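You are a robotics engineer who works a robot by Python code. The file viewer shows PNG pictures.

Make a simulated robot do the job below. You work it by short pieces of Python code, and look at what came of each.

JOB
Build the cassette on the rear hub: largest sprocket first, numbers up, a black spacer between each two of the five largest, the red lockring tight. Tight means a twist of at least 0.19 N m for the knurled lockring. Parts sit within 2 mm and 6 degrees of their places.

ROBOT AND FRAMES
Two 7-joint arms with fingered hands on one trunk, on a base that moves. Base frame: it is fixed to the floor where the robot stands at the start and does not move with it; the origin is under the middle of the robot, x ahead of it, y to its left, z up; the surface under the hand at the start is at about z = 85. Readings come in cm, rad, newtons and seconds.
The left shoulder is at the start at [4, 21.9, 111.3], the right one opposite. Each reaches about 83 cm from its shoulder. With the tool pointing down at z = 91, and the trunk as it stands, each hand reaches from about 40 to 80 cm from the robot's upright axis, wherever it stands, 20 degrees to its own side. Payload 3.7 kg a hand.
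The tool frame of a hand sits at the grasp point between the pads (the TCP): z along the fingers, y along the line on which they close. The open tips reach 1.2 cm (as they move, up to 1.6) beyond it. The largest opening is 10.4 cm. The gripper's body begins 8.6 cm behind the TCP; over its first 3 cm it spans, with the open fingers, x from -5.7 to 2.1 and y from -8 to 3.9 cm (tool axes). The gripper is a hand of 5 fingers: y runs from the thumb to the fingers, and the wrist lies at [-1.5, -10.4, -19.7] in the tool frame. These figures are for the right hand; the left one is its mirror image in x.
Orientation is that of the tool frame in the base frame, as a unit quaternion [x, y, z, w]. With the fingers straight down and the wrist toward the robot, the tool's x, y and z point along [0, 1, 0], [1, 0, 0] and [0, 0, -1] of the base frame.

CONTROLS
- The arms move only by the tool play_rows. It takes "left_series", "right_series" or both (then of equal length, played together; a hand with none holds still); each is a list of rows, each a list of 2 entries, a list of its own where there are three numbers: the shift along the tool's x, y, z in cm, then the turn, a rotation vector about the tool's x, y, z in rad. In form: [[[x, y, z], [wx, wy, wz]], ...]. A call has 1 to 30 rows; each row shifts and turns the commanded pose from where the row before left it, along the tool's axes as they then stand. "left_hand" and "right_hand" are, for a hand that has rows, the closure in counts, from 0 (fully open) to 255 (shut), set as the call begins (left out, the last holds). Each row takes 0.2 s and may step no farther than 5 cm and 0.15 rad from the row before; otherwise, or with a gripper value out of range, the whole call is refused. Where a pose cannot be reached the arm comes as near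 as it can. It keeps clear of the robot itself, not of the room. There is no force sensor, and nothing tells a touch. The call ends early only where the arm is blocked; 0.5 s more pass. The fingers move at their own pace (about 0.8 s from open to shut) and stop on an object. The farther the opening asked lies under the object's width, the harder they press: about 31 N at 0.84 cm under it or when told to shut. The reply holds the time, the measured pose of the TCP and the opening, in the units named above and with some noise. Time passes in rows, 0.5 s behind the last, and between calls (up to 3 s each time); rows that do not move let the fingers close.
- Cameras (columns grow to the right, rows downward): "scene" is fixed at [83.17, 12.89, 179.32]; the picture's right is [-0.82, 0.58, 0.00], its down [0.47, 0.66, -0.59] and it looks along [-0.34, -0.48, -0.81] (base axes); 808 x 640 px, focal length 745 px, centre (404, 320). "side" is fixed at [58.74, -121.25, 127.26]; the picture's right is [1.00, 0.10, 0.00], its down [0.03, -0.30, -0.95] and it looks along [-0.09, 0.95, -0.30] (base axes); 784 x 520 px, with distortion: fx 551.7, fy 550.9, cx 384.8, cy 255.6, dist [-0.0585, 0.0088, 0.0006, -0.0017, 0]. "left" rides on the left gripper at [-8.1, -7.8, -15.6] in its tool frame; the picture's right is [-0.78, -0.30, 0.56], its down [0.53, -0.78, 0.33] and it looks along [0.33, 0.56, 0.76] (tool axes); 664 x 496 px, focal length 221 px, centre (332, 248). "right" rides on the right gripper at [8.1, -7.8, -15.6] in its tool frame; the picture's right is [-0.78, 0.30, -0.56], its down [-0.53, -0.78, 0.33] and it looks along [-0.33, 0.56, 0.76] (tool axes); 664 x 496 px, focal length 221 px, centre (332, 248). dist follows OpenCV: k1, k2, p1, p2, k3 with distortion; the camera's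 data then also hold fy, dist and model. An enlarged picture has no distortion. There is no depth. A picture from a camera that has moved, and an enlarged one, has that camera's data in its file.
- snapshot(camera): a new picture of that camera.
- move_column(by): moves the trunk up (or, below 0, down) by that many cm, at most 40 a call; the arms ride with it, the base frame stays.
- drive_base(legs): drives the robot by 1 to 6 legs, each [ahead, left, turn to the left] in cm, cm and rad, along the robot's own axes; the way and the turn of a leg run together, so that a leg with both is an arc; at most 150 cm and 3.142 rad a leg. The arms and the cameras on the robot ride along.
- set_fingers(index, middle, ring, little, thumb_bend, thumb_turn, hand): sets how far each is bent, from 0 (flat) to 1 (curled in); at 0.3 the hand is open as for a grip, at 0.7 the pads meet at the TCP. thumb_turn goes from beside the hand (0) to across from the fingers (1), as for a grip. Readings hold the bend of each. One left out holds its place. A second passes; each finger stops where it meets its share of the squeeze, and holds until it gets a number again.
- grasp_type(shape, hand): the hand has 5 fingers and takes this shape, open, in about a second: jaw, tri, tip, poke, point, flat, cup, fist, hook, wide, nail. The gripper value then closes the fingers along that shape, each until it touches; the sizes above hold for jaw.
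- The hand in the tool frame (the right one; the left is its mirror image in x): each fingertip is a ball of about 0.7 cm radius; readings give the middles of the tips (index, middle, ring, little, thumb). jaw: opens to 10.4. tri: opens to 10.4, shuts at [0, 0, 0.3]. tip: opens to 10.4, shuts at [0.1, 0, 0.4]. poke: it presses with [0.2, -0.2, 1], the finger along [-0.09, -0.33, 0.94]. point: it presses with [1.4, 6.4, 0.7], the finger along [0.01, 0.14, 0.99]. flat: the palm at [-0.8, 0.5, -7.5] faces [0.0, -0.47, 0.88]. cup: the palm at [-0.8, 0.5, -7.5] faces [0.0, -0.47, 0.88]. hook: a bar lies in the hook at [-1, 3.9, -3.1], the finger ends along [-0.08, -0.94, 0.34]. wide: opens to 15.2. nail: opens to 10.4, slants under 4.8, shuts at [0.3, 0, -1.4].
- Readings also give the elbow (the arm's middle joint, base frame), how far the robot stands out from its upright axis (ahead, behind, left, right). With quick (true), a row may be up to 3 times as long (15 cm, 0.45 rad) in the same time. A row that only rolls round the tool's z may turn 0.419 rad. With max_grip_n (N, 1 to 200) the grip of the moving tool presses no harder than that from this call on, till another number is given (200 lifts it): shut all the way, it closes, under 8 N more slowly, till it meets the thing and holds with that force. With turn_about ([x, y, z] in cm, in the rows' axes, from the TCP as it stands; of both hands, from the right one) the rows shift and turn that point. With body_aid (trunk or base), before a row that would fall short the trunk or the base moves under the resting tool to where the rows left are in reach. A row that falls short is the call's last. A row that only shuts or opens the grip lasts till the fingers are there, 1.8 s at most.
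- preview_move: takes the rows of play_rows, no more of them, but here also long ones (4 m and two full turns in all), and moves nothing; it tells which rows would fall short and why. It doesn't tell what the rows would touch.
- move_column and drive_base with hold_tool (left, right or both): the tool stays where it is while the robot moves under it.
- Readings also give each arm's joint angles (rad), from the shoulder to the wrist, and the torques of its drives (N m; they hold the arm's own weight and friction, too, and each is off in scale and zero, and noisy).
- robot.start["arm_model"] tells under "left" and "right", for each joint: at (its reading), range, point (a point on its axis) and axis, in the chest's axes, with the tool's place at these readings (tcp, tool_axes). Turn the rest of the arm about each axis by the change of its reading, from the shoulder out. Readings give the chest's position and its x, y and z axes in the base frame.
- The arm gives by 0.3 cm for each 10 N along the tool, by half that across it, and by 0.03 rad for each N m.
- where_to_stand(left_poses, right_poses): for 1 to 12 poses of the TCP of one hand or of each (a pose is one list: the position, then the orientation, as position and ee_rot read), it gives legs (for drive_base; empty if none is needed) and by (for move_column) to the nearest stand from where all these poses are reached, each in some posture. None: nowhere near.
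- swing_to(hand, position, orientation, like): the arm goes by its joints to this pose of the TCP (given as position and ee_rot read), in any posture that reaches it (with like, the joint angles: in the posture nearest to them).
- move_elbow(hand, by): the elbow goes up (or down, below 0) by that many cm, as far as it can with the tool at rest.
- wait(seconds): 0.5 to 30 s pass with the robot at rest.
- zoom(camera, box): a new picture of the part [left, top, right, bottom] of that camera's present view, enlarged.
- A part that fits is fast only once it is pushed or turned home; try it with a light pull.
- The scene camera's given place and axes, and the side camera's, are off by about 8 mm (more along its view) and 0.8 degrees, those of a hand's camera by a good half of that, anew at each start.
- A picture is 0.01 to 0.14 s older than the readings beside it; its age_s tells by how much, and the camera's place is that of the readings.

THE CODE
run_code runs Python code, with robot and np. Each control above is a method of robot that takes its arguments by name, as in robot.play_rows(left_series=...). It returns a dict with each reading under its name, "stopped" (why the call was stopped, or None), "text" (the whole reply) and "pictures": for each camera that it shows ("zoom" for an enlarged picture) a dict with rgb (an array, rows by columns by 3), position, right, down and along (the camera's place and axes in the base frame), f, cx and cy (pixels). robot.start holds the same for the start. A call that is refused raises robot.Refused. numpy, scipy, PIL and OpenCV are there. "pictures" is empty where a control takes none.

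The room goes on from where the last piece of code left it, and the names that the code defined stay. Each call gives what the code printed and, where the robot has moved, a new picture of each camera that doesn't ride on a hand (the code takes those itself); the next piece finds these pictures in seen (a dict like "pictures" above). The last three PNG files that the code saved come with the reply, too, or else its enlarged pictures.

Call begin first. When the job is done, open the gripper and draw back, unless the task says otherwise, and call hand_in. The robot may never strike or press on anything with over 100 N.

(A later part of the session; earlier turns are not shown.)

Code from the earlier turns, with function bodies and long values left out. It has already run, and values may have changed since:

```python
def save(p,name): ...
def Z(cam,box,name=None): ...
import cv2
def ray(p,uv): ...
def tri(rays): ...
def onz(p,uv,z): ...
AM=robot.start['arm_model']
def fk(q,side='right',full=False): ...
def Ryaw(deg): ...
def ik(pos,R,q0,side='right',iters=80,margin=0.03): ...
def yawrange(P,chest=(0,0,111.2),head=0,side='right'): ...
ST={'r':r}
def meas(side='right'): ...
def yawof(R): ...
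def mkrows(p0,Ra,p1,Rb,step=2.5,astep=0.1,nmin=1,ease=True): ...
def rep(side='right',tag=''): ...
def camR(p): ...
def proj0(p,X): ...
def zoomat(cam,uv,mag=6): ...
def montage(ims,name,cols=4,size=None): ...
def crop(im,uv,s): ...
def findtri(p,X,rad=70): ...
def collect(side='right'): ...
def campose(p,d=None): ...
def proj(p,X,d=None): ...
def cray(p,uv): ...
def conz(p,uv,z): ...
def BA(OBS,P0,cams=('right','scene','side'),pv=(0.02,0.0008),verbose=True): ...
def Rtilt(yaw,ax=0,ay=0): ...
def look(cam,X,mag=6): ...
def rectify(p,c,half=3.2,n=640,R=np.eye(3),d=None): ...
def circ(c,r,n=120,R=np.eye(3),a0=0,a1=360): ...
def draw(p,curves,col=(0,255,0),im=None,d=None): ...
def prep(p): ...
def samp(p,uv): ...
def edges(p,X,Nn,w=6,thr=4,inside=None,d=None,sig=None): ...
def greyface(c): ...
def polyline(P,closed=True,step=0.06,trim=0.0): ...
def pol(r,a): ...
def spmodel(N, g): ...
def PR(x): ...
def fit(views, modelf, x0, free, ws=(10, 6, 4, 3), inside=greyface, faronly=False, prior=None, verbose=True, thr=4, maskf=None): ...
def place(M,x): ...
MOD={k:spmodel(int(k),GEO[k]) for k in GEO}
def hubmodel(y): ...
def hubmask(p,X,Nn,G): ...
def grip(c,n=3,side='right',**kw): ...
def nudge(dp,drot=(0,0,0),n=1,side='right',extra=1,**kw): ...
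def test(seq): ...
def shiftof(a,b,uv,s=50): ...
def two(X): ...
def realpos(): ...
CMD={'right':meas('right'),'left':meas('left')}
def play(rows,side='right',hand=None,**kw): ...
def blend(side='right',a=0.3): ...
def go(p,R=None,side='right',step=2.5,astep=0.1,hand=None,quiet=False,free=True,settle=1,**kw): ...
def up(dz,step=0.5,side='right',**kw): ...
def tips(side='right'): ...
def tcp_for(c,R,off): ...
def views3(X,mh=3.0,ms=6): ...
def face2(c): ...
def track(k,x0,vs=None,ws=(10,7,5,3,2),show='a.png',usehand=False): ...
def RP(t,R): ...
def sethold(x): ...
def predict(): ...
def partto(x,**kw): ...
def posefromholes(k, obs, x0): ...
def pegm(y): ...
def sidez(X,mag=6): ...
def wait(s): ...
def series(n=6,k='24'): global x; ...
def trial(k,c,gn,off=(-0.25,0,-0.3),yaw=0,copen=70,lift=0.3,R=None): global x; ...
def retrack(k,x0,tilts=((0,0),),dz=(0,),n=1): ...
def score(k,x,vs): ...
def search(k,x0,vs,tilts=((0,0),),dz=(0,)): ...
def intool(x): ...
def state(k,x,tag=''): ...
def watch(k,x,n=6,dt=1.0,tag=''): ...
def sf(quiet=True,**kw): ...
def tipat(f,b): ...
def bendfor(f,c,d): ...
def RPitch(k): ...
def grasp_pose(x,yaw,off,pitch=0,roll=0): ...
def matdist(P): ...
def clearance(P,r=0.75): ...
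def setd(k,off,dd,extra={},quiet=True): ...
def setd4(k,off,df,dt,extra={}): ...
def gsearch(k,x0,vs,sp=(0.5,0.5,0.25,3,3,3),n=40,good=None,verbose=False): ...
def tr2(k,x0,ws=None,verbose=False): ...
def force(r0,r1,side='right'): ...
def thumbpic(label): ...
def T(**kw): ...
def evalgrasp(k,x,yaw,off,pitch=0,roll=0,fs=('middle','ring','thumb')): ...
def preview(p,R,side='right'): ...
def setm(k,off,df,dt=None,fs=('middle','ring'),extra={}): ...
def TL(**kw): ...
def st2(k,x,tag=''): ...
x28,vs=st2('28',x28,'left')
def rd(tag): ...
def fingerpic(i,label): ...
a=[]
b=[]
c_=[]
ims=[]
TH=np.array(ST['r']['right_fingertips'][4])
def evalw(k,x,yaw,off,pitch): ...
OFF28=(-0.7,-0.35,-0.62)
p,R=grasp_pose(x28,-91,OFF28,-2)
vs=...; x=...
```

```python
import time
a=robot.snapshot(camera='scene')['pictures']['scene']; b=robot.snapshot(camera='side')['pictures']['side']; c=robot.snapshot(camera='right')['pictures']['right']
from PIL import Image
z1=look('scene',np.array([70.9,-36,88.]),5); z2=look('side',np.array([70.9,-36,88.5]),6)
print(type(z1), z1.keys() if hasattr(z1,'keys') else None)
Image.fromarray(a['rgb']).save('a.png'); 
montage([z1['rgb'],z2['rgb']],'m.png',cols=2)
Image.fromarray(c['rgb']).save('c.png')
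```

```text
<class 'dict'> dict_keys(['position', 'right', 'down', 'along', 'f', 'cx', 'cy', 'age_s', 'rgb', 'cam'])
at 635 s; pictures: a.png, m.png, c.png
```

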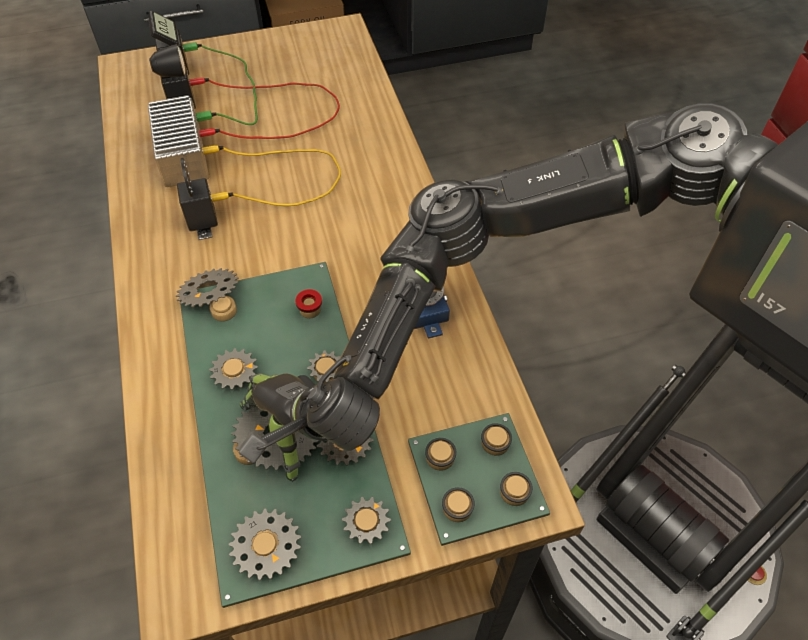

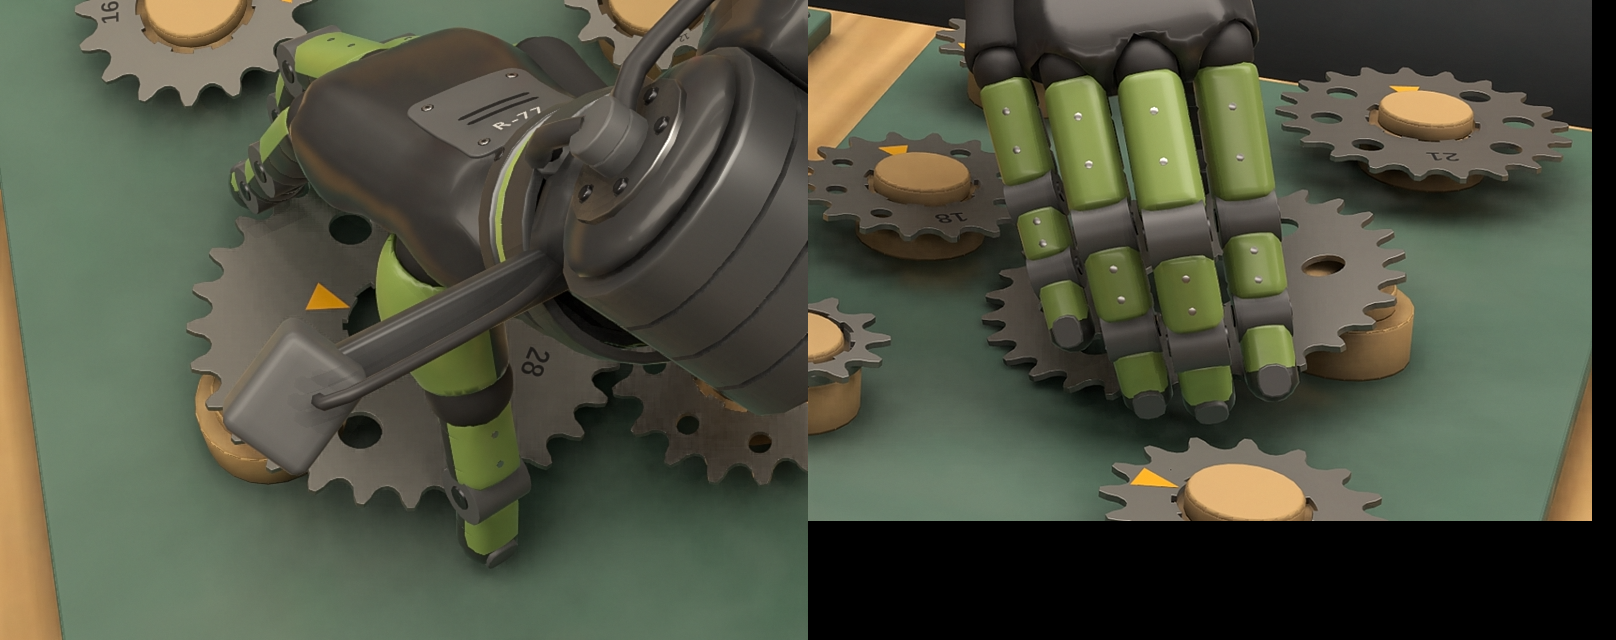

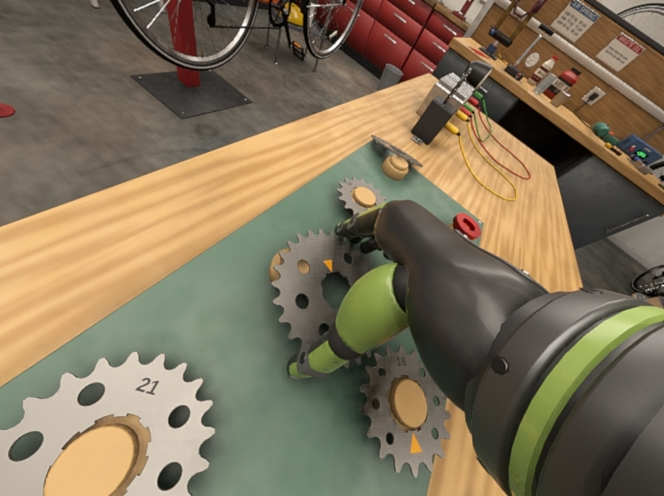

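```python
x=st2('28',x,'before')
print(x, CMD.keys() if hasattr(CMD,'keys') else CMD)
up(0.3,step=0.15)
x=st2('28',x,'up .3')
print(x)
x=watch('28',x,n=3,dt=1.0)
z2=look('side',np.array([70.9,-36,88.5]),6);z1=look('scene',np.array([70.9,-36,88.]),5)
montage([z1['rgb'],z2['rgb']],'m.png',cols=2)
```

```text
before x [ 70.86 -35.96  87.64   2.14 -14.   -53.81] sc 495 tool [-0.98  0.13 -0.62] w 10.91 d [6.25 6.26 6.19 6.47] tz [ 0.09  0.15  0.08 -0.03] tx [ 0.58 -1.12 -2.65  0.05]
        y [ 6.18  6.39  6.09  5.54 -6.26] low 86.02
(array([ 70.862, -35.965,  87.641,   2.142, -13.995, -53.809]), [{'position': array([ 83.17,  12.89, 179.32]), 'right': array([-0.818,  0.576,  0.   ]), 'down': array([ 0.467,  0.663, -0.586]), 'along': array([-0.337, -0.479, -0.811]), 'f': 4461.0, 'cx': 1173.1, 'cy': -356.3, 'age_s': 0.095, 'rgb': array([[[ 96, 113,  92],
        [ 94, 112,  91],
        [ 93, 111,  91],
        ...,
        [ 66,  62,  56],
        [ 67,  63,  57],
        [ 71,  66,  60]],

       [[ 95, 112,  92],
        [ 94, 112,  91],
        [ 92, 110,  90],
        ...,
        [ 63,  59,  53],
        [ 68,  63,  58],
        [ 68,  64,  58]],

       [[ 96, 114,  93],
        [ 95, 114,  94],
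        [ 93, 111,  92],
        ...,
        [ 64,  60,  55],
        [ 67,  63,  57],
        [ 67,  63,  57]],

       ...,

       [[109, 128, 107],
        [109, 129, 108],
        [109, 130, 108],
        ...,
        [ 81, 102,  83],
        [ 79, 102,  82],
        [ 79, 102,  82]],

       [[110, 129, 107],
        [110, 130, 109],
        [109, 130, 107],
        ...,
        [ 80, 102,  82],
        [ 80, 102,  82],
        [ 78, 102,  81]],

       [[111, 129, 107],
        [109, 129, 107],
        [109, 131, 107],
        ...,
        [ 81, 103,  82],
        [ 79, 102,  80],
        [ 79, 102,  80]]], shape=(640, 808, 3), dtype=uint8), 'cam': 'scene', '_R': array([[-0.818,  0.467, -0.337],
       [ 0.576,  0.663, -0.479],
       [ 0.   , -0.586, -0.811]]), '_im': array([[[ 94.886, 112.335,  91.597],
        [ 94.02 , 111.83 ,  91.145],
        [ 92.608, 110.593,  90.411],
        ...,
        [ 65.176,  61.175,  55.495],
        [ 67.296,  62.945,  57.197],
        [ 68.658,  64.164,  58.334]],

       [[ 94.863, 112.496,  91.948],
        [ 94.052, 112.004,  91.517],
        [ 92.401, 110.424,  90.439],
        ...,
        [ 64.526,  60.57 ,  55.037],
        [ 66.936,  62.558,  56.957],
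        [ 67.975,  63.61 ,  57.868]],

       [[ 95.237, 113.255,  92.936],
        [ 94.425, 112.582,  92.626],
        [ 92.699, 110.752,  91.369],
        ...,
        [ 64.184,  60.322,  55.077],
        [ 66.418,  62.153,  56.656],
        [ 67.149,  62.863,  57.296]],

       ...,

       [[109.243, 128.904, 107.661],
        [109.12 , 129.31 , 107.818],
        [108.937, 129.93 , 107.587],
        ...,
        [ 80.276, 101.8  ,  82.343],
        [ 79.338, 101.709,  81.816],
        [ 78.923, 101.705,  81.589]],

       [[109.804, 129.15 , 107.576],
        [109.539, 129.561, 107.844],
        [109.159, 130.14 , 107.519],
        ...,
        [ 80.096, 102.076,  81.982],
        [ 79.511, 102.027,  81.588],
        [ 78.931, 101.99 ,  81.258]],

       [[110.052, 129.188, 107.346],
        [109.56 , 129.576, 107.5  ],
        [109.161, 130.382, 107.378],
        ...,
        [ 80.079, 102.325,  81.645],
        [ 79.484, 102.117,  81.019],
        [ 78.965, 102.011,  80.648]]], shape=(640, 808, 3), dtype=float32)}, {'position': array([  58.74, -121.25,  127.26]), 'right': array([0.995, 0.099, 0.   ]), 'down': array([ 0.03 , -0.303, -0.952]), 'along': array([-0.094,  0.948, -0.305]), 'f': 3250.0, 'cx': -349.2, 'cy': -191.3, 'age_s': 0.116, 'rgb': array([[[102, 127, 106],
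        [102, 125, 104],
        [104, 127, 106],
        ...,
        [ 56,  54,  54],
        [ 56,  55,  55],
        [ 56,  55,  54]],

       [[101, 126, 104],
        [102, 125, 104],
        [104, 126, 105],
        ...,
        [ 55,  55,  54],
        [ 56,  55,  55],
        [ 57,  56,  56]],

       [[104, 127, 105],
        [105, 127, 106],
        [106, 127, 106],
        ...,
        [ 56,  56,  55],
        [ 55,  55,  55],
        [ 56,  56,  55]],

       ...,

       [[108, 129, 110],
        [110, 130, 111],
        [109, 129, 109],
        ...,
        [226, 176, 112],
        [226, 177, 112],
        [224, 175, 110]],

       [[108, 128, 109],
        [109, 130, 110],
        [109, 129, 109],
        ...,
        [226, 176, 111],
        [226, 175, 110],
        [227, 177, 113]],

       [[108, 129, 109],
        [109, 130, 110],
        [109, 130, 110],
        ...,
        [228, 177, 111],
        [228, 178, 112],
        [230, 179, 115]]], shape=(521, 784, 3), dtype=uint8), 'cam': 'side', '_R': array([[ 0.995,  0.03 , -0.094],
       [ 0.099, -0.303,  0.948],
       [-0.   , -0.952, -0.305]]), '_im': array([[[101.851, 125.952, 104.707],
        [102.391, 125.695, 104.602],
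        [103.511, 126.384, 105.258],
        ...,
        [ 55.775,  54.793,  54.327],
        [ 55.989,  54.979,  54.76 ],
        [ 56.218,  55.235,  54.89 ]],

       [[102.202, 125.988, 104.536],
        [102.827, 125.817, 104.652],
        [103.689, 126.075, 105.027],
        ...,
        [ 55.601,  55.15 ,  54.48 ],
        [ 55.877,  55.167,  54.91 ],
        [ 56.235,  55.447,  55.198]],

       [[103.249, 126.143, 104.579],
        [103.792, 126.055, 104.853],
        [103.693, 125.346, 104.386],
        ...,
        [ 55.545,  55.39 ,  54.645],
        [ 55.63 ,  55.284,  54.946],
        [ 55.884,  55.462,  55.103]],

       ...,

       [[108.883, 129.176, 110.091],
        [109.39 , 129.543, 110.117],
        [109.614, 129.422, 109.545],
        ...,
        [225.995, 176.25 , 111.732],
        [225.66 , 176.249, 111.363],
        [225.281, 176.097, 111.1  ]],

       [[108.525, 129.079, 109.622],
        [108.937, 129.512, 109.796],
        [109.301, 129.53 , 109.578],
        ...,
        [226.644, 176.46 , 111.426],
        [226.533, 176.286, 111.326],
        [226.732, 176.589, 111.947]],

       [[108.438, 129.188, 109.441],
        [108.821, 129.627, 109.727],
        [109.321, 129.85 , 109.853],
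        ...,
        [227.312, 176.902, 111.362],
        [227.458, 177.001, 111.754],
        [228.001, 177.516, 112.83 ]]], shape=(521, 784, 3), dtype=float32)}]) dict_keys(['right', 'left'])
go right [ 71.97  -35.894  87.572] yaw -91.7 err [0.02 0.06 0.16] [-0.22 -0.01 -0.12] q [ 1.22  0.66 -1.31  1.15  0.59 -1.73  2.22]
Traceback (most recent call last):
  File "code36", line 12, in state
    x,vs=tr2(k,x,ws=(10,7,5,3,2));r=ST['r'];c=intool(x);T=np.array(r['right_fingertips'])
         ~~~^^^^^^^^^^^^^^^^^^^^^
  File "code49", line 18, in tr2
    vs=[look('scene',x0[:3]),look('side',x0[:3])]
        ~~~~^^^^^^^^^^^^^^^^
  File "code13", line 8, in look
    return zoomat(cam,proj(full,X)[0],mag)
                      ~~~~^^^^^^^^
  File "code11", line 8, in proj
    o,R=campose(p,d);Xc=(np.atleast_2d(X)-o)@R
                         ~~~~~~~~~~~~~^^^
ValueError: setting an array element with a sequence. The requested array has an inhomogeneous shape after 1 dimensions. The detected shape was (2,) + inhomogeneous part.
at 636 s; pictures: scene, side, 1229_zoom.png, 1230_zoom.png
```

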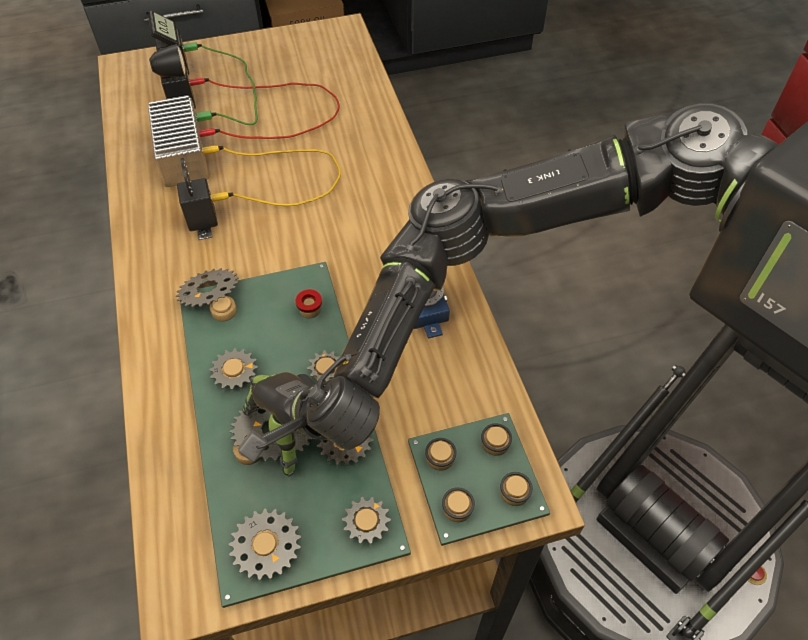

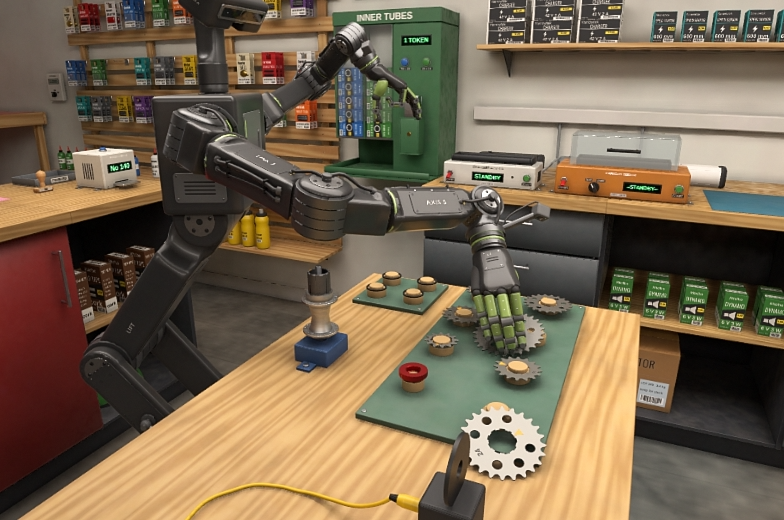

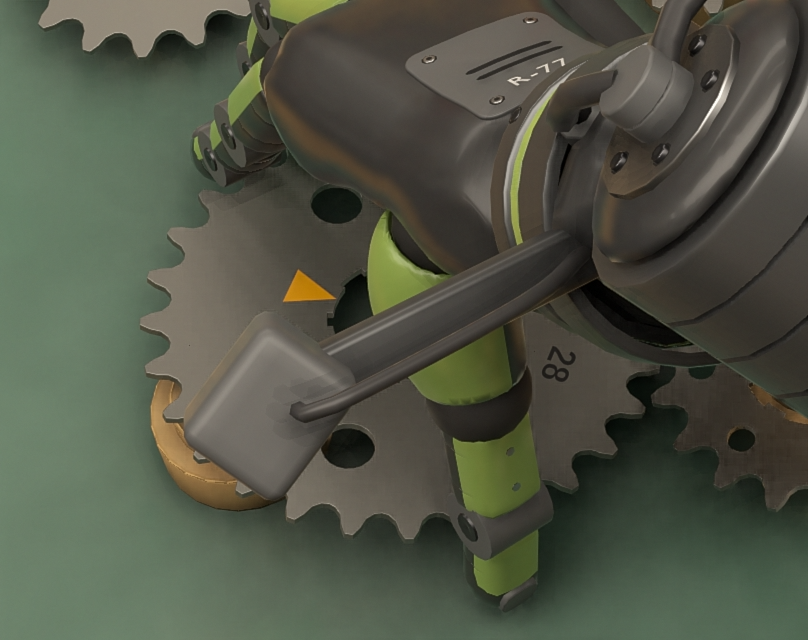

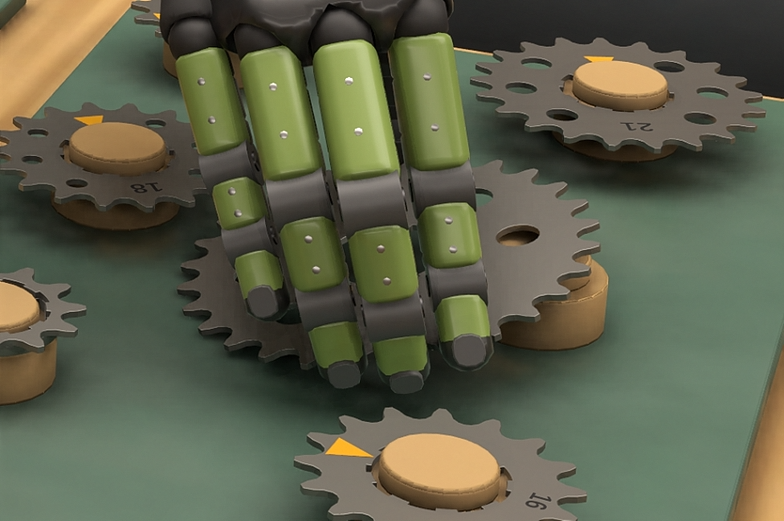

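```python
x=x[0]
x,vs=st2('28',x,'up .3')
for i in range(3):
    wait(1.0); x,vs=st2('28',x,'w')
montage([vs[0]['rgb'],vs[1]['rgb']],'m.png',cols=2)
```

```text
up .3 x [ 70.93 -36.34  88.01  -2.85 -16.95 -53.67] sc 113 tool [-0.91  0.53 -0.6 ] w 9.46 d [4.61 4.91 5.47 5.99] tz [ 0.47  0.35 -0.02  0.25] tx [ 0.63 -1.03 -2.68  0.08]
        y [ 4.87  5.43  5.7   5.01 -5.38] low 86.09
w x [ 71.08 -36.03  88.37  -9.38 -10.63 -49.7 ] sc 119 tool [-0.68  0.23 -0.93] w 9.62 d [4.79 5.14 5.44 5.33] tz [ 0.67  0.38 -0.06  0.47] tx [ 0.57 -1.1  -2.74  0.03]
        y [ 4.85  5.35  5.26  4.76 -5.06] low 86.75
w x [ 70.96 -36.75  88.47  -2.7   -9.69 -53.02] sc 122 tool [-0.77  0.96 -1.01] w 9.61 d [4.11 4.4  4.38 6.07] tz [0.67 0.38 0.04 0.47] tx [ 0.57 -1.1  -2.65  0.03]
        y [ 4.85  5.35  4.91  4.76 -5.06] low 87.26
w x [ 70.94 -36.78  88.41  -2.56 -10.1  -53.03] sc 130 tool [-0.8   0.99 -0.96] w 9.61 d [4.1  4.37 4.23 6.1 ] tz [ 0.67  0.38 -0.11  0.47] tx [ 0.57 -1.1  -2.69  0.03]
        y [ 4.85  5.35  4.77  4.76 -5.06] low 87.17
at 639 s; pictures: scene, side, m.png
```

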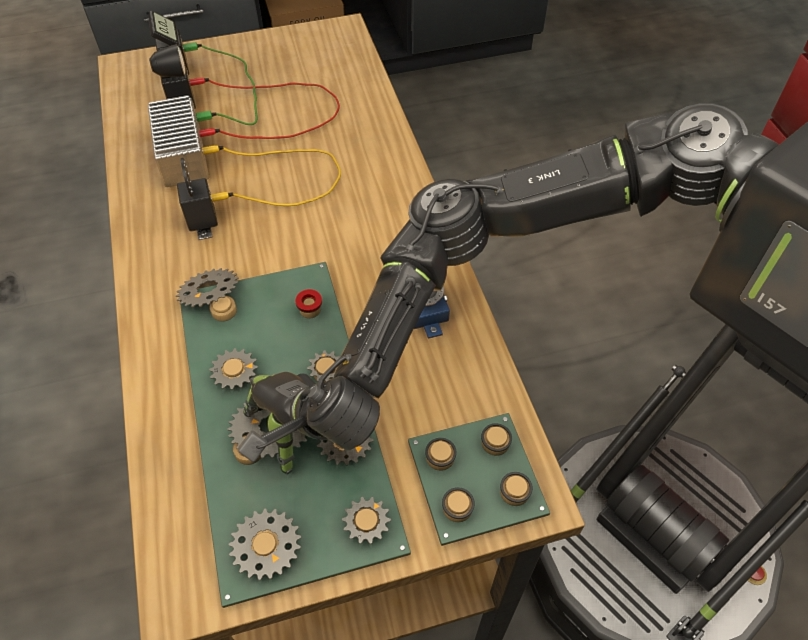

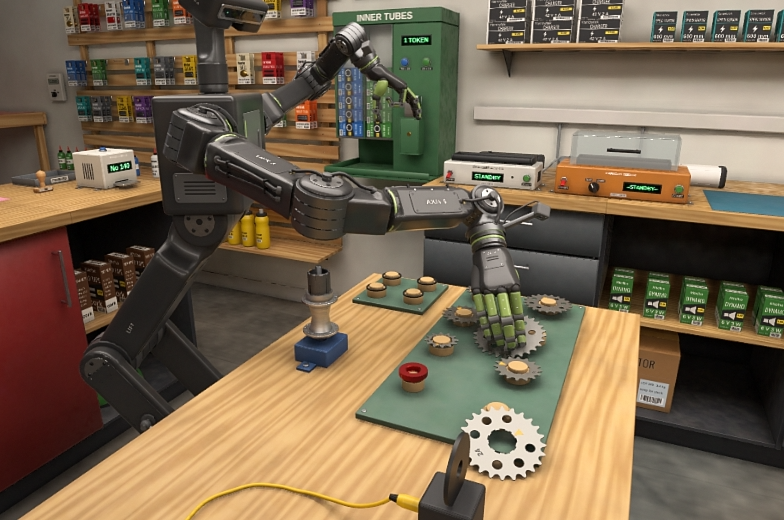

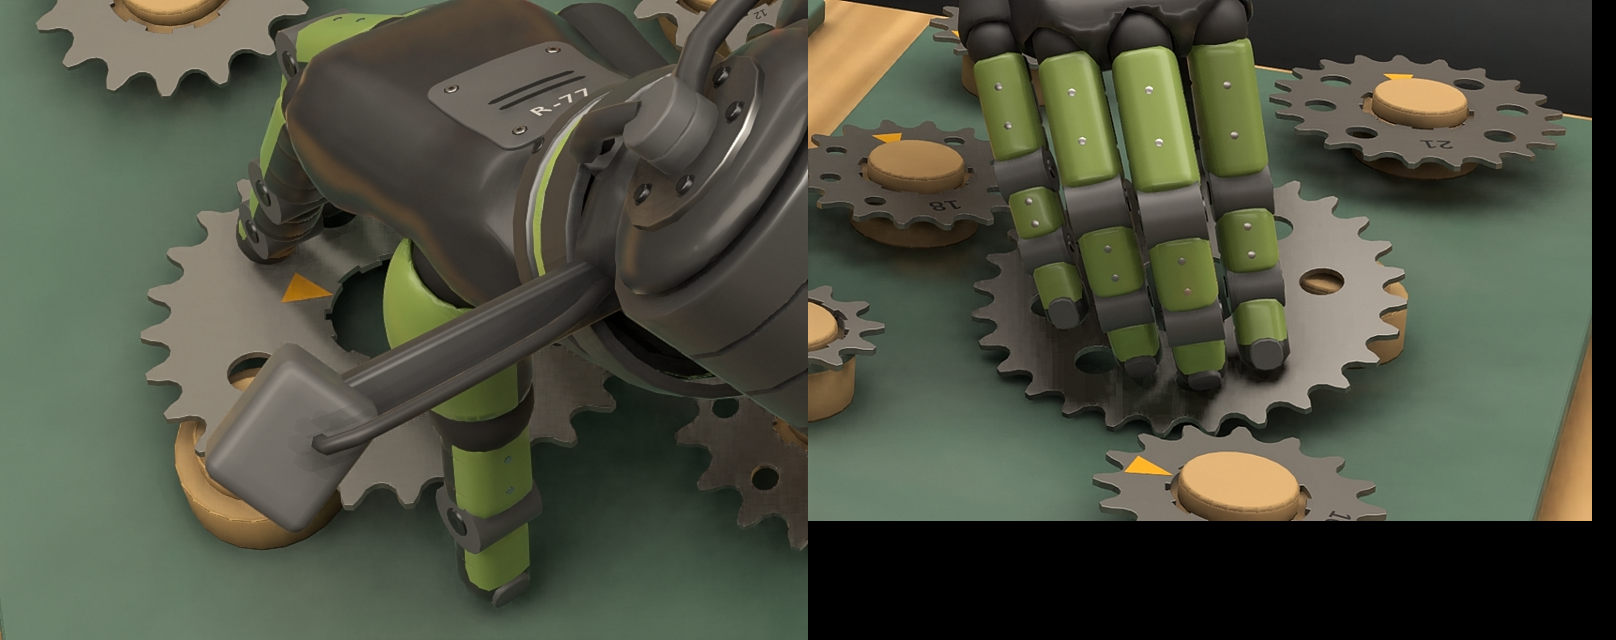

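```python
grip(70,3); grip(50,3); grip(25,4)
up(4,step=0.7)
p,R=meas()[:2]
go(np.array([66,-32,103.]),Ryaw(-60))
go(np.array([52,-22,108.]),Ryaw(0))
s=look('scene',np.array([71,-37,87.6]),5); d=look('side',np.array([71,-37,87.6]),6)
montage([s['rgb'],d['rgb']],'m.png',cols=2)
```

```text
go right [ 71.976 -35.875  91.619] yaw -91.8 err [ 0.02  0.08 -0.02] [0.06 0.22 0.05] q [ 1.27  0.68 -1.28  1.2   0.6  -1.8   2.18]
go right [ 66. -32. 103.] yaw -60.0 err [-0.14  0.05 -0.06] [-0.11 -0.03  0.02] q [ 1.51  0.86 -1.28  1.58  0.87 -1.95  1.67]
go right [ 52. -22. 108.] yaw 0.0 err [ 0.05 -0.04  0.01] [-0.08 -0.08  0.16] q [ 1.52  1.13 -1.1   2.27  1.22 -1.68  1.14]
at 649 s; pictures: scene, side, m.png
```

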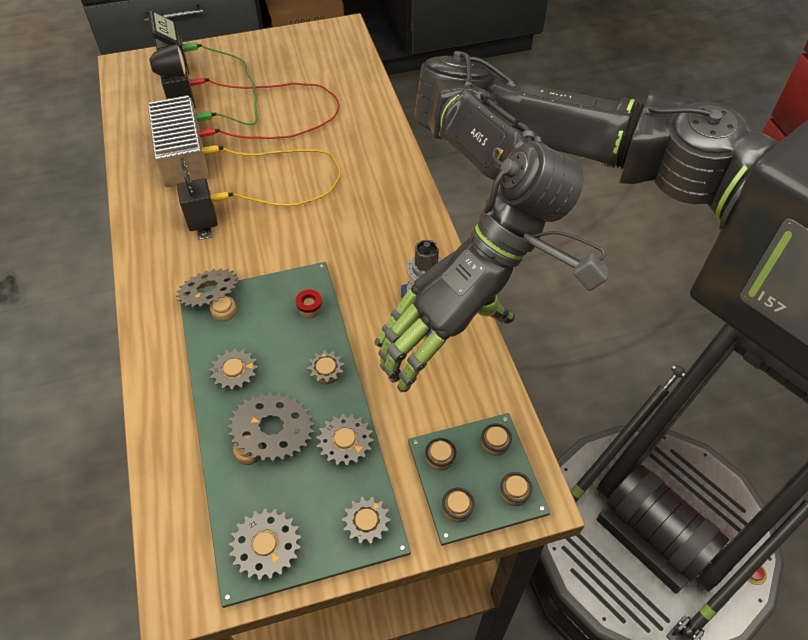

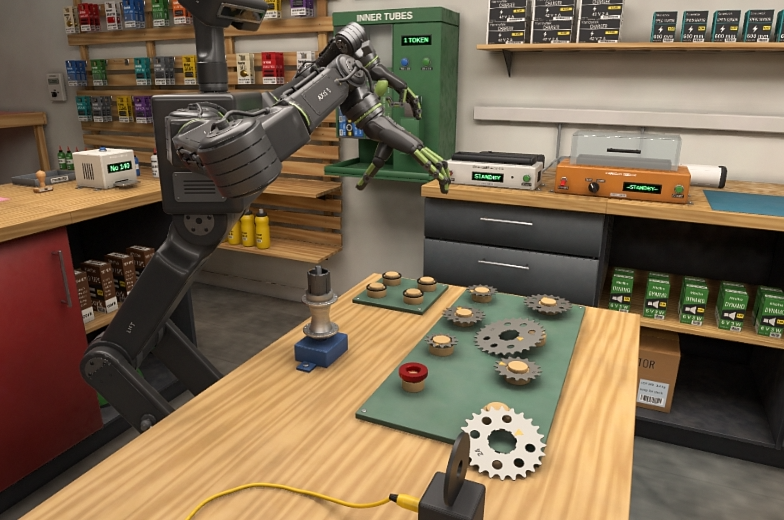

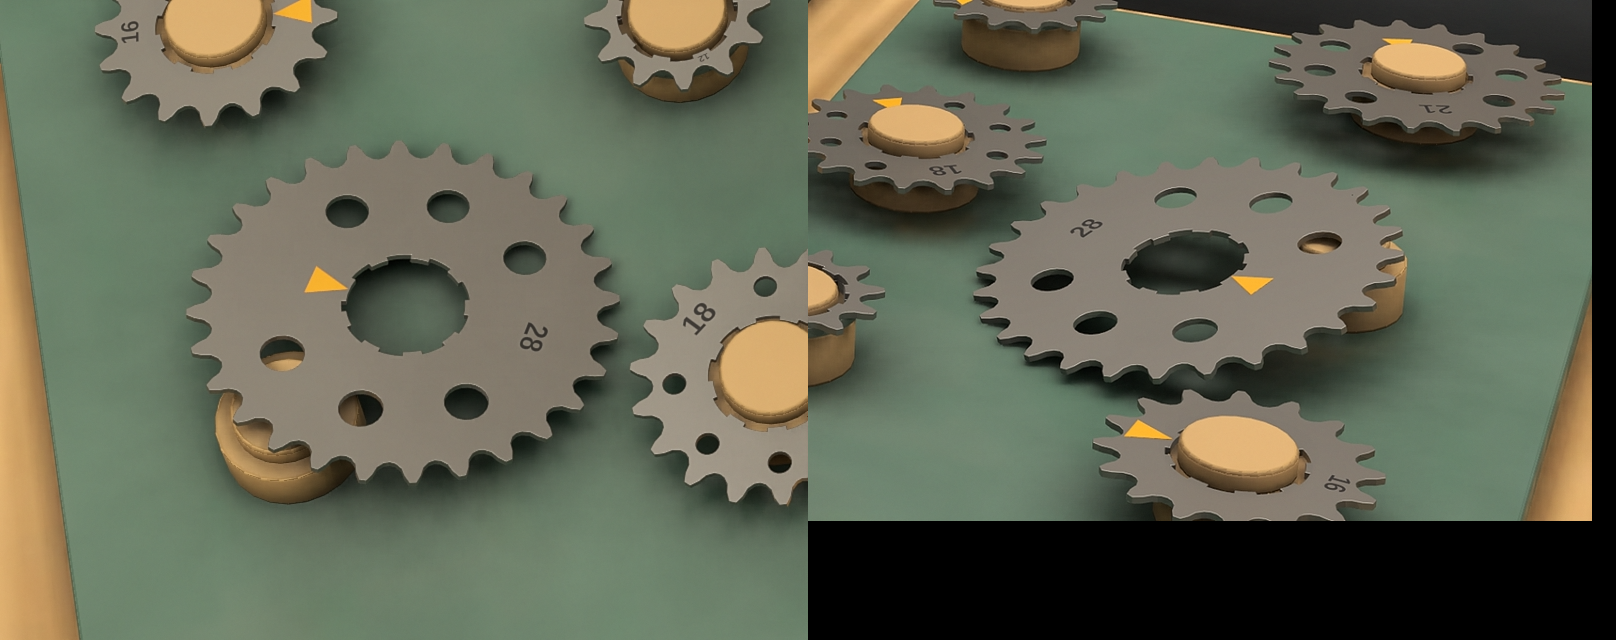

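```python
x0=np.array([70.9,-37.6,87.6,-5,-13.,-54.])
best=None
for dy in (-38.2,-37.6,-37.):
    x0[1]=dy
    try:
        xx,vs=st2('28',x0.copy(),'try')
    except Exception as e: print(e)
print(robot.start['arm_model']['left'])
import inspect
print(fk.__doc__, ik.__doc__)
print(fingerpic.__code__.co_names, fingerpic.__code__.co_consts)
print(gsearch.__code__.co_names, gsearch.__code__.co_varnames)
im=draw(vs[0],[place(MOD['28'],xx)[0]] if False else [],im=None) if False else None
montage([vs[0]['rgb'],vs[1]['rgb']],'m.png',cols=2)
```

```text
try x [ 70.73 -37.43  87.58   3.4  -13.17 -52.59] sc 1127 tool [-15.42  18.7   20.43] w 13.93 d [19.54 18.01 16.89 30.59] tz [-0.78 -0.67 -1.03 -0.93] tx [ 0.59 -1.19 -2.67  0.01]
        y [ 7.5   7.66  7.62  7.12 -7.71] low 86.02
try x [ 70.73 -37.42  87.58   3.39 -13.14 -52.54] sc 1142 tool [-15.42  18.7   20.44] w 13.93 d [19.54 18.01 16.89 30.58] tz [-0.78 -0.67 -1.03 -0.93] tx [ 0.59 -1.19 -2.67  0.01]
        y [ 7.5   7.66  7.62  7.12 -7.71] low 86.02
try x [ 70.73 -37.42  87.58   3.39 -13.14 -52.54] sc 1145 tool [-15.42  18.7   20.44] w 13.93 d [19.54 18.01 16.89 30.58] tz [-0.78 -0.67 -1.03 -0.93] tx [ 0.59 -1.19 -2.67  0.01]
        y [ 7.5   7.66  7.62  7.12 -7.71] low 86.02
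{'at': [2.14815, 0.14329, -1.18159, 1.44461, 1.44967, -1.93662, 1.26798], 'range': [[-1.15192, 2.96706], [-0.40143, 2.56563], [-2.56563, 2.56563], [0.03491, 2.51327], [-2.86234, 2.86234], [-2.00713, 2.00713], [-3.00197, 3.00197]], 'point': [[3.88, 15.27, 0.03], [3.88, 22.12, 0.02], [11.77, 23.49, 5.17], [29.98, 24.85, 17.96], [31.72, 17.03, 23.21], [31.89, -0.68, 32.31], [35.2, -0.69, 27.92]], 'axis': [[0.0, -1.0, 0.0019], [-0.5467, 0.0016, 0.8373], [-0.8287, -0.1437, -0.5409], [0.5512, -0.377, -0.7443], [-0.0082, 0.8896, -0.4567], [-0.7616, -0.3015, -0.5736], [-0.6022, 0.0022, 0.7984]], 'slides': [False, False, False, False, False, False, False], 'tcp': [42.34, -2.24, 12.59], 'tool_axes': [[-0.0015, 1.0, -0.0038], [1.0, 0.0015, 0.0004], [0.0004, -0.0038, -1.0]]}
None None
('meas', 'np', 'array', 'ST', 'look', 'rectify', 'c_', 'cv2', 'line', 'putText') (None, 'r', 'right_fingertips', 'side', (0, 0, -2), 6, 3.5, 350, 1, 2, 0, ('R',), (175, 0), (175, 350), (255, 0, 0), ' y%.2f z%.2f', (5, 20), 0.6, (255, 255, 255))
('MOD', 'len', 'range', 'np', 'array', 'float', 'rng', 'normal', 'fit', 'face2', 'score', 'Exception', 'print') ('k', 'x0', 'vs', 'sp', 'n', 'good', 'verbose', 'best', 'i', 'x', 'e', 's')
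at 649 s; pictures: m.png
```

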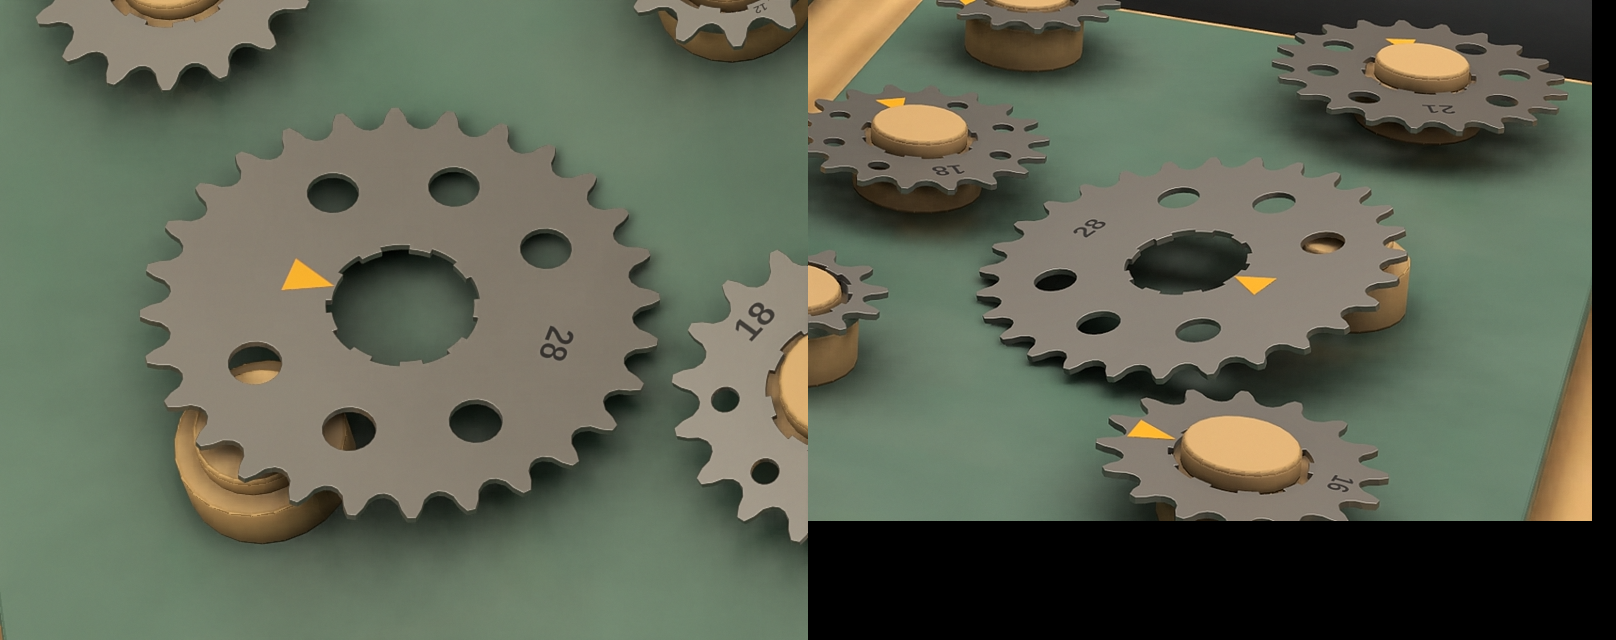

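```python
x28=xx.copy()
ims=[]
def shape(s,side='right'):
    ST['r']=robot.grasp_type(shape=s,hand=side); return ST['r']
import cv2
def sideview(label,half=6,n=500,c=(0,0,-3),side='right'):
    p,R=meas(side)[:2]
    C=p+R@np.array(c)
    v=look('side',C,4.5)
    im=rectify(v,C,half=half,n=n,R=np.c_[R[:,1],-R[:,2],np.cross(R[:,1],-R[:,2])]).copy()
    for t in ST['r'][side+'_fingertips']:
        u=int((t[1]-c[1]+half)/(2*half)*n); w=int((t[2]-c[2]+half)/(2*half)*n)
        cv2.circle(im,(u,w),2,(255,0,0),-1)
    cv2.putText(im,label,(5,20),0,0.6,(255,255,255),2)
    print(label,ST['r'][side+'_fingertips'],ST['r'][side+'_bend'],ST['r'][side+'_width'])
    return im
grip(0,3,max_grip_n=200)
for s in ('jaw','nail'):
    shape(s)
    for c in (130,160,255):
        grip(c,6); ims.append(sideview('%s %d'%(s,c)))
montage(ims,'m.png',cols=3)
```

```text
jaw 130 [[0.6, 3.16, 0.43], [-1.11, 3.24, 0.41], [-2.71, 3.31, 0.0], [-4.19, 3.5, -1.23], [-0.07, -3.25, 0.31]] [0.51, 0.5, 0.5, 0.51, 0.5, 1.0] 5.11
jaw 160 [[0.67, 2.6, 0.48], [-1.1, 2.59, 0.45], [-2.77, 2.68, 0.03], [-4.28, 2.86, -1.28], [-0.04, -2.77, 0.32]] [0.56, 0.56, 0.55, 0.55, 0.55, 1.0] 3.96
jaw 255 [[0.73, 0.59, 0.44], [-1.1, 0.13, 0.2], [-2.58, 0.36, -0.05], [-4.29, 0.46, -1.23], [0.05, 0.48, 0.02]] [0.7, 0.72, 0.71, 0.71, 0.7, 1.0] 0.0
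nail 130 [[-0.04, 3.32, -1.2], [-0.88, -0.38, -4.73], [-2.44, -0.68, -5.52], [-3.75, -0.79, -6.16], [0.03, -3.41, -1.28]] [0.57, 0.93, 0.95, 0.96, 0.38, 1.0] 5.11
nail 160 [[0.08, 2.64, -1.5], [-0.88, -0.38, -4.73], [-2.44, -0.68, -5.52], [-3.63, -0.78, -6.15], [0.07, -2.85, -1.46]] [0.65, 0.93, 0.95, 0.96, 0.44, 1.0] 3.79
nail 255 [[0.46, 0.33, -1.47], [-0.91, -0.3, -5.75], [-2.52, -0.55, -6.4], [-3.62, -0.79, -6.87], [0.3, -0.62, -1.5]] [0.77, 1.0, 1.0, 1.0, 0.51, 1.0] 0.01
at 668 s; pictures: scene, side, m.png
```

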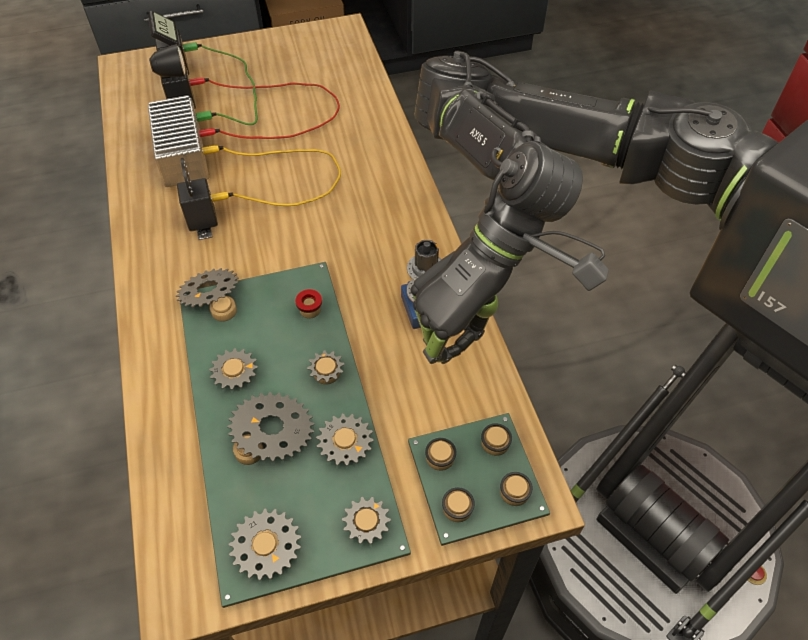

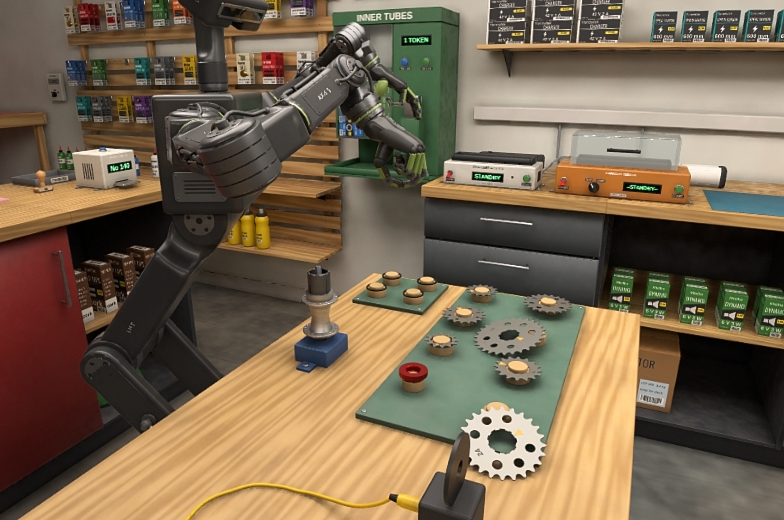

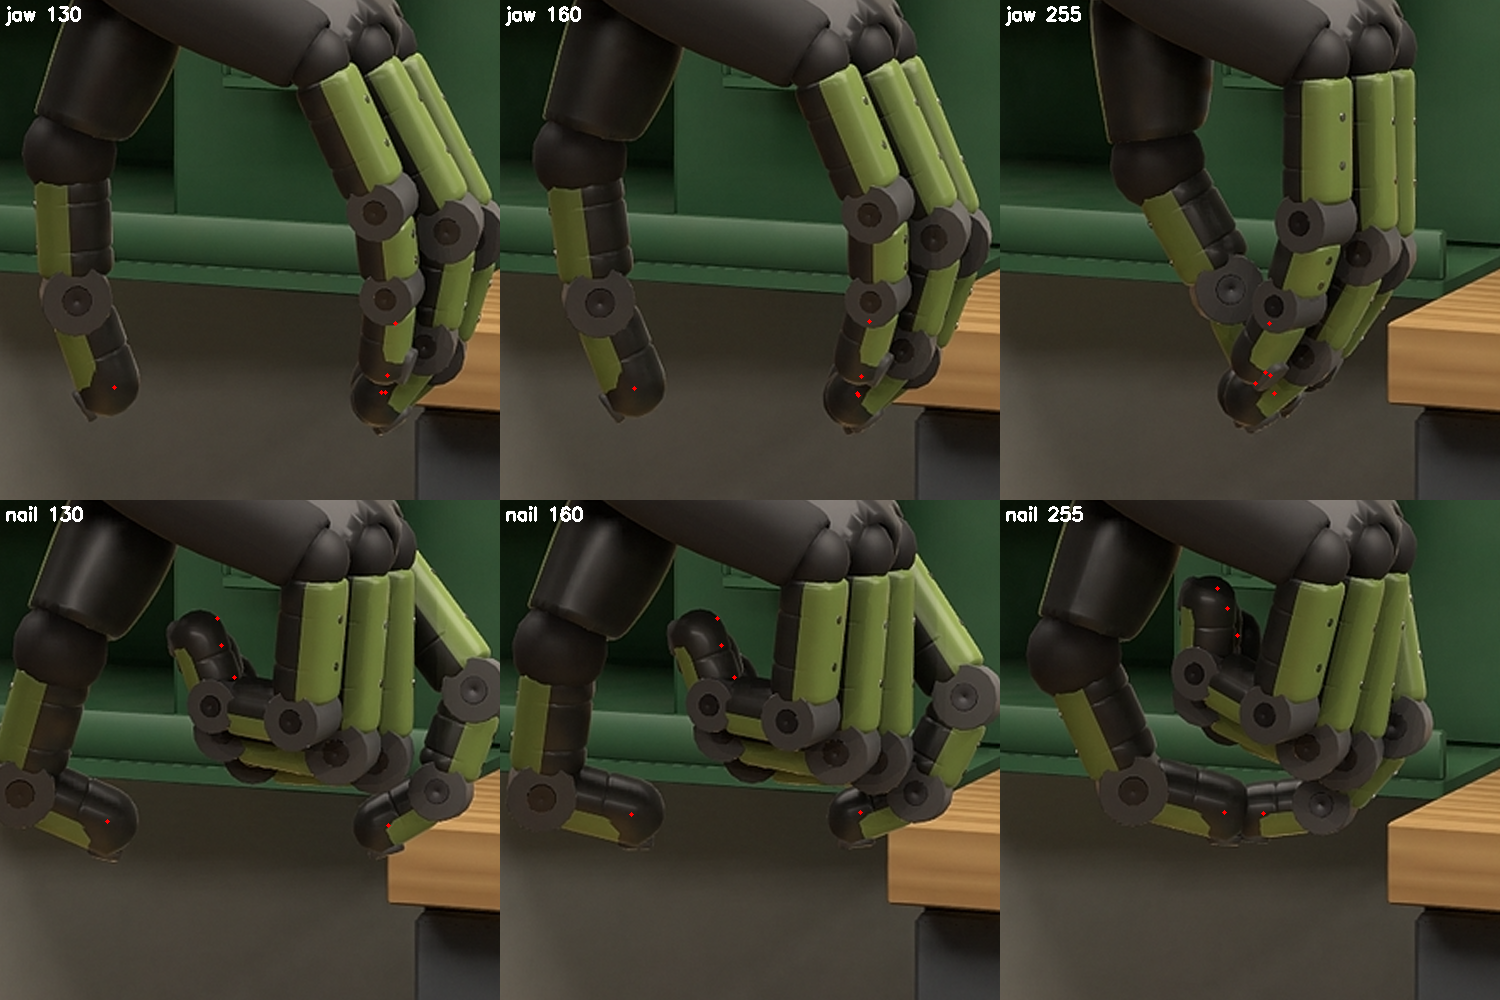

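```python
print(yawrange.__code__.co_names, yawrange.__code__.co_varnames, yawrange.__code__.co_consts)
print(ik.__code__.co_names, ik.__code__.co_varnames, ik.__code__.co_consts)
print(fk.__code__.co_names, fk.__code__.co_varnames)
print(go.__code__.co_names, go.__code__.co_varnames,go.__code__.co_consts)
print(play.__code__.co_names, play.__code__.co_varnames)
r=ST['r']
print(fk(np.array(r['left_joint angles']),'left'))
print(fk(np.array(r['left_joint angles']),'left',True))
print(r['chest position'],r['chest axes'],r['left_position'])
p,R=fk(np.array(r['left_joint angles']),'left')[:2]
print(ik(p+1,R,np.array(r['left_joint angles']),'left'))
print(CMD)
Image.fromarray(np.zeros((8,8,3),np.uint8)).save('n.png')
```

```text
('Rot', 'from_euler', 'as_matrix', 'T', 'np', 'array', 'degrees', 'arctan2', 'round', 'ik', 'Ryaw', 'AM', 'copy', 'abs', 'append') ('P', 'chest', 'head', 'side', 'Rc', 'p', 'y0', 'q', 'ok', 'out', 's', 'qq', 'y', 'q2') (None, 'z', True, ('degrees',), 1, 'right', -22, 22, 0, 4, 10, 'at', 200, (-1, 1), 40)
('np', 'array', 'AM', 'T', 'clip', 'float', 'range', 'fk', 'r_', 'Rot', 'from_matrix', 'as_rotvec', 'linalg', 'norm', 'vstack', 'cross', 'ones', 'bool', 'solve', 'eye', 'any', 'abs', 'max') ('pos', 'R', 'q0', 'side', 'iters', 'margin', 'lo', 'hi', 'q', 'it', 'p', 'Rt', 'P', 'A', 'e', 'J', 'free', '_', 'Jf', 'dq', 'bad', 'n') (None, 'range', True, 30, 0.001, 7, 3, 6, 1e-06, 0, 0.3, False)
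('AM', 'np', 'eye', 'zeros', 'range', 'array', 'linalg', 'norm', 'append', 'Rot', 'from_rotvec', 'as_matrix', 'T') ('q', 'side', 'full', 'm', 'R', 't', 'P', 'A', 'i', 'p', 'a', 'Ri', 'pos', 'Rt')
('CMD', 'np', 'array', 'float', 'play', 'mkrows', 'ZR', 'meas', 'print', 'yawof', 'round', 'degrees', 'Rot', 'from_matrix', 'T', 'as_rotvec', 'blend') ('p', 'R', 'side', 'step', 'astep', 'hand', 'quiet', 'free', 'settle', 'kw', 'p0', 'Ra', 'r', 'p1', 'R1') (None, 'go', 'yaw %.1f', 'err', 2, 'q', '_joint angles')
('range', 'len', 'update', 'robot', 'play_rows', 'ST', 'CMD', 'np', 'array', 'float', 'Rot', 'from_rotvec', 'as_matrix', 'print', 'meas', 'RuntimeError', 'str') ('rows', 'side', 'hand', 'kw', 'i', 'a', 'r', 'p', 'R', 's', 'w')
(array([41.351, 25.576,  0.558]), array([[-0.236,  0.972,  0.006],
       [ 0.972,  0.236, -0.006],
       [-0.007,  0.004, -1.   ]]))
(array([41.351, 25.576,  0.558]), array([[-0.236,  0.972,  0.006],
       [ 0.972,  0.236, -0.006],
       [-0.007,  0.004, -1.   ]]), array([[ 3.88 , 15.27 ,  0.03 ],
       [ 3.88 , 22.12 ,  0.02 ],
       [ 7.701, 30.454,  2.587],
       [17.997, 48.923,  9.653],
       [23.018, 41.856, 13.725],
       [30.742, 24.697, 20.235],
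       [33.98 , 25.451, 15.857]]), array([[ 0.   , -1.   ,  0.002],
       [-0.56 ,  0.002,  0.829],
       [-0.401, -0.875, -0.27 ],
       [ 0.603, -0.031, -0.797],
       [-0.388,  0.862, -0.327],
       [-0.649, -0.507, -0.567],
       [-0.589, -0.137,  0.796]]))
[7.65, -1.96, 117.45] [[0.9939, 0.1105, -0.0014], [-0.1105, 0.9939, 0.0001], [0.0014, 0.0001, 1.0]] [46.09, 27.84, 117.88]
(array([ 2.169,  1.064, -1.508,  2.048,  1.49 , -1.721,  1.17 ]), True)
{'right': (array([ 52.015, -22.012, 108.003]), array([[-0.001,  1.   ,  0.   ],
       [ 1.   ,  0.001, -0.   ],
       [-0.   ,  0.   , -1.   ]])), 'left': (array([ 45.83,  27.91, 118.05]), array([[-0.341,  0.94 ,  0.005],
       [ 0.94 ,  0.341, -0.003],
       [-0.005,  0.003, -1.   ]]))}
at 668 s; pictures: n.png
```

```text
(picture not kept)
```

```python
from scipy.spatial.transform import Rotation as Rot
def Rflat(phi,thumbtop=True):
    z=np.array([np.cos(np.radians(phi)),np.sin(np.radians(phi)),0]); y=np.array([0,0,-1. if thumbtop else 1.]); return np.c_[np.cross(y,z),y,z]
rng2=np.random.default_rng(1)
def sols(p,R,chest,head,side,n=14,seeds=None):
    Rc=Rot.from_euler('z',head,degrees=True).as_matrix()
    pc=Rc.T@(np.array(p)-np.array(chest)); Rr=Rc.T@R
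    rg=np.array(AM[side]['range']); out=[]
    S=list(seeds or [])+[rg[:,0]+(rg[:,1]-rg[:,0])*rng2.uniform(.1,.9,7) for i in range(n)]
    for q0 in S:
        q,ok=ik(pc,Rr,q0,side,iters=50)
        if ok:
            m=min((q-rg[:,0]).min(),(rg[:,1]-q).min()); P=fk(q,side,True)[2]
            out.append((m,q,Rc@P[3]+chest,Rc@P[5]+chest))
    out.sort(key=lambda t:-t[0]); return out
U=np.array([0.943,-0.332]);V=np.array([0.332,0.943])
t0=time.time()
for (vb,head,cz) in [(-15,6,115),(-25,-10,115)]:
    ch=np.r_[9*U+vb*V,cz]; print('stand',vb,head,ch)
    for al in (60,90,120,150,180,210):
        phi=al-180; R=Rflat(phi); p=np.array([40.565,-42.784,99.])-4.6*R[:,2]
        s=sols(p,R,ch,head,'left',n=10)
        print(al,len(s), *( ['m %.2f'%s[0][0], np.round(s[0][1],2), 'elb',np.round(s[0][2])] if s else []))
print(time.time()-t0)
Image.fromarray(np.zeros((8,8,3),np.uint8)).save('n.png')
```

```text
stand -15 6 [  3.507 -17.133 115.   ]
60 5 m 0.33 [ 1.44 -0.07 -1.58  1.14 -0.83  1.08 -1.23] elb [ 37.   4. 111.]
90 5 m 0.42 [ 0.93  0.02 -1.1   1.77 -1.98  1.16 -0.24] elb [31.  7. 97.]
120 3 m 0.28 [ 1.27 -0.03 -1.56  2.02 -2.58  1.14  0.99] elb [ 35.   5. 106.]
150 0
180 0
210 0
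stand -25 -10 [  0.187 -26.563 115.   ]
60 5 m 0.96 [ 1.43  0.57 -1.54  1.54 -0.85  1.05 -1.2 ] elb [ 38.   5. 111.]
90 5 m 0.25 [ 2.02  0.57 -2.32  2.08 -0.68  0.07 -0.8 ] elb [ 36.   6. 126.]
120 4 m 0.13 [ 0.96  0.52 -1.23  2.39  0.54 -1.29 -2.34] elb [34.  4. 99.]
150 4 m 0.09 [ 0.5  -0.08 -1.14  2.28 -0.26 -1.91 -2.43] elb [ 23. -12.  88.]
180 3 m 0.06 [ 1.7  -0.35 -1.82  1.84  0.95 -1.93 -0.82] elb [ 34. -23. 118.]
210 0
5.038647413253784
at 668 s; pictures: n.png
```

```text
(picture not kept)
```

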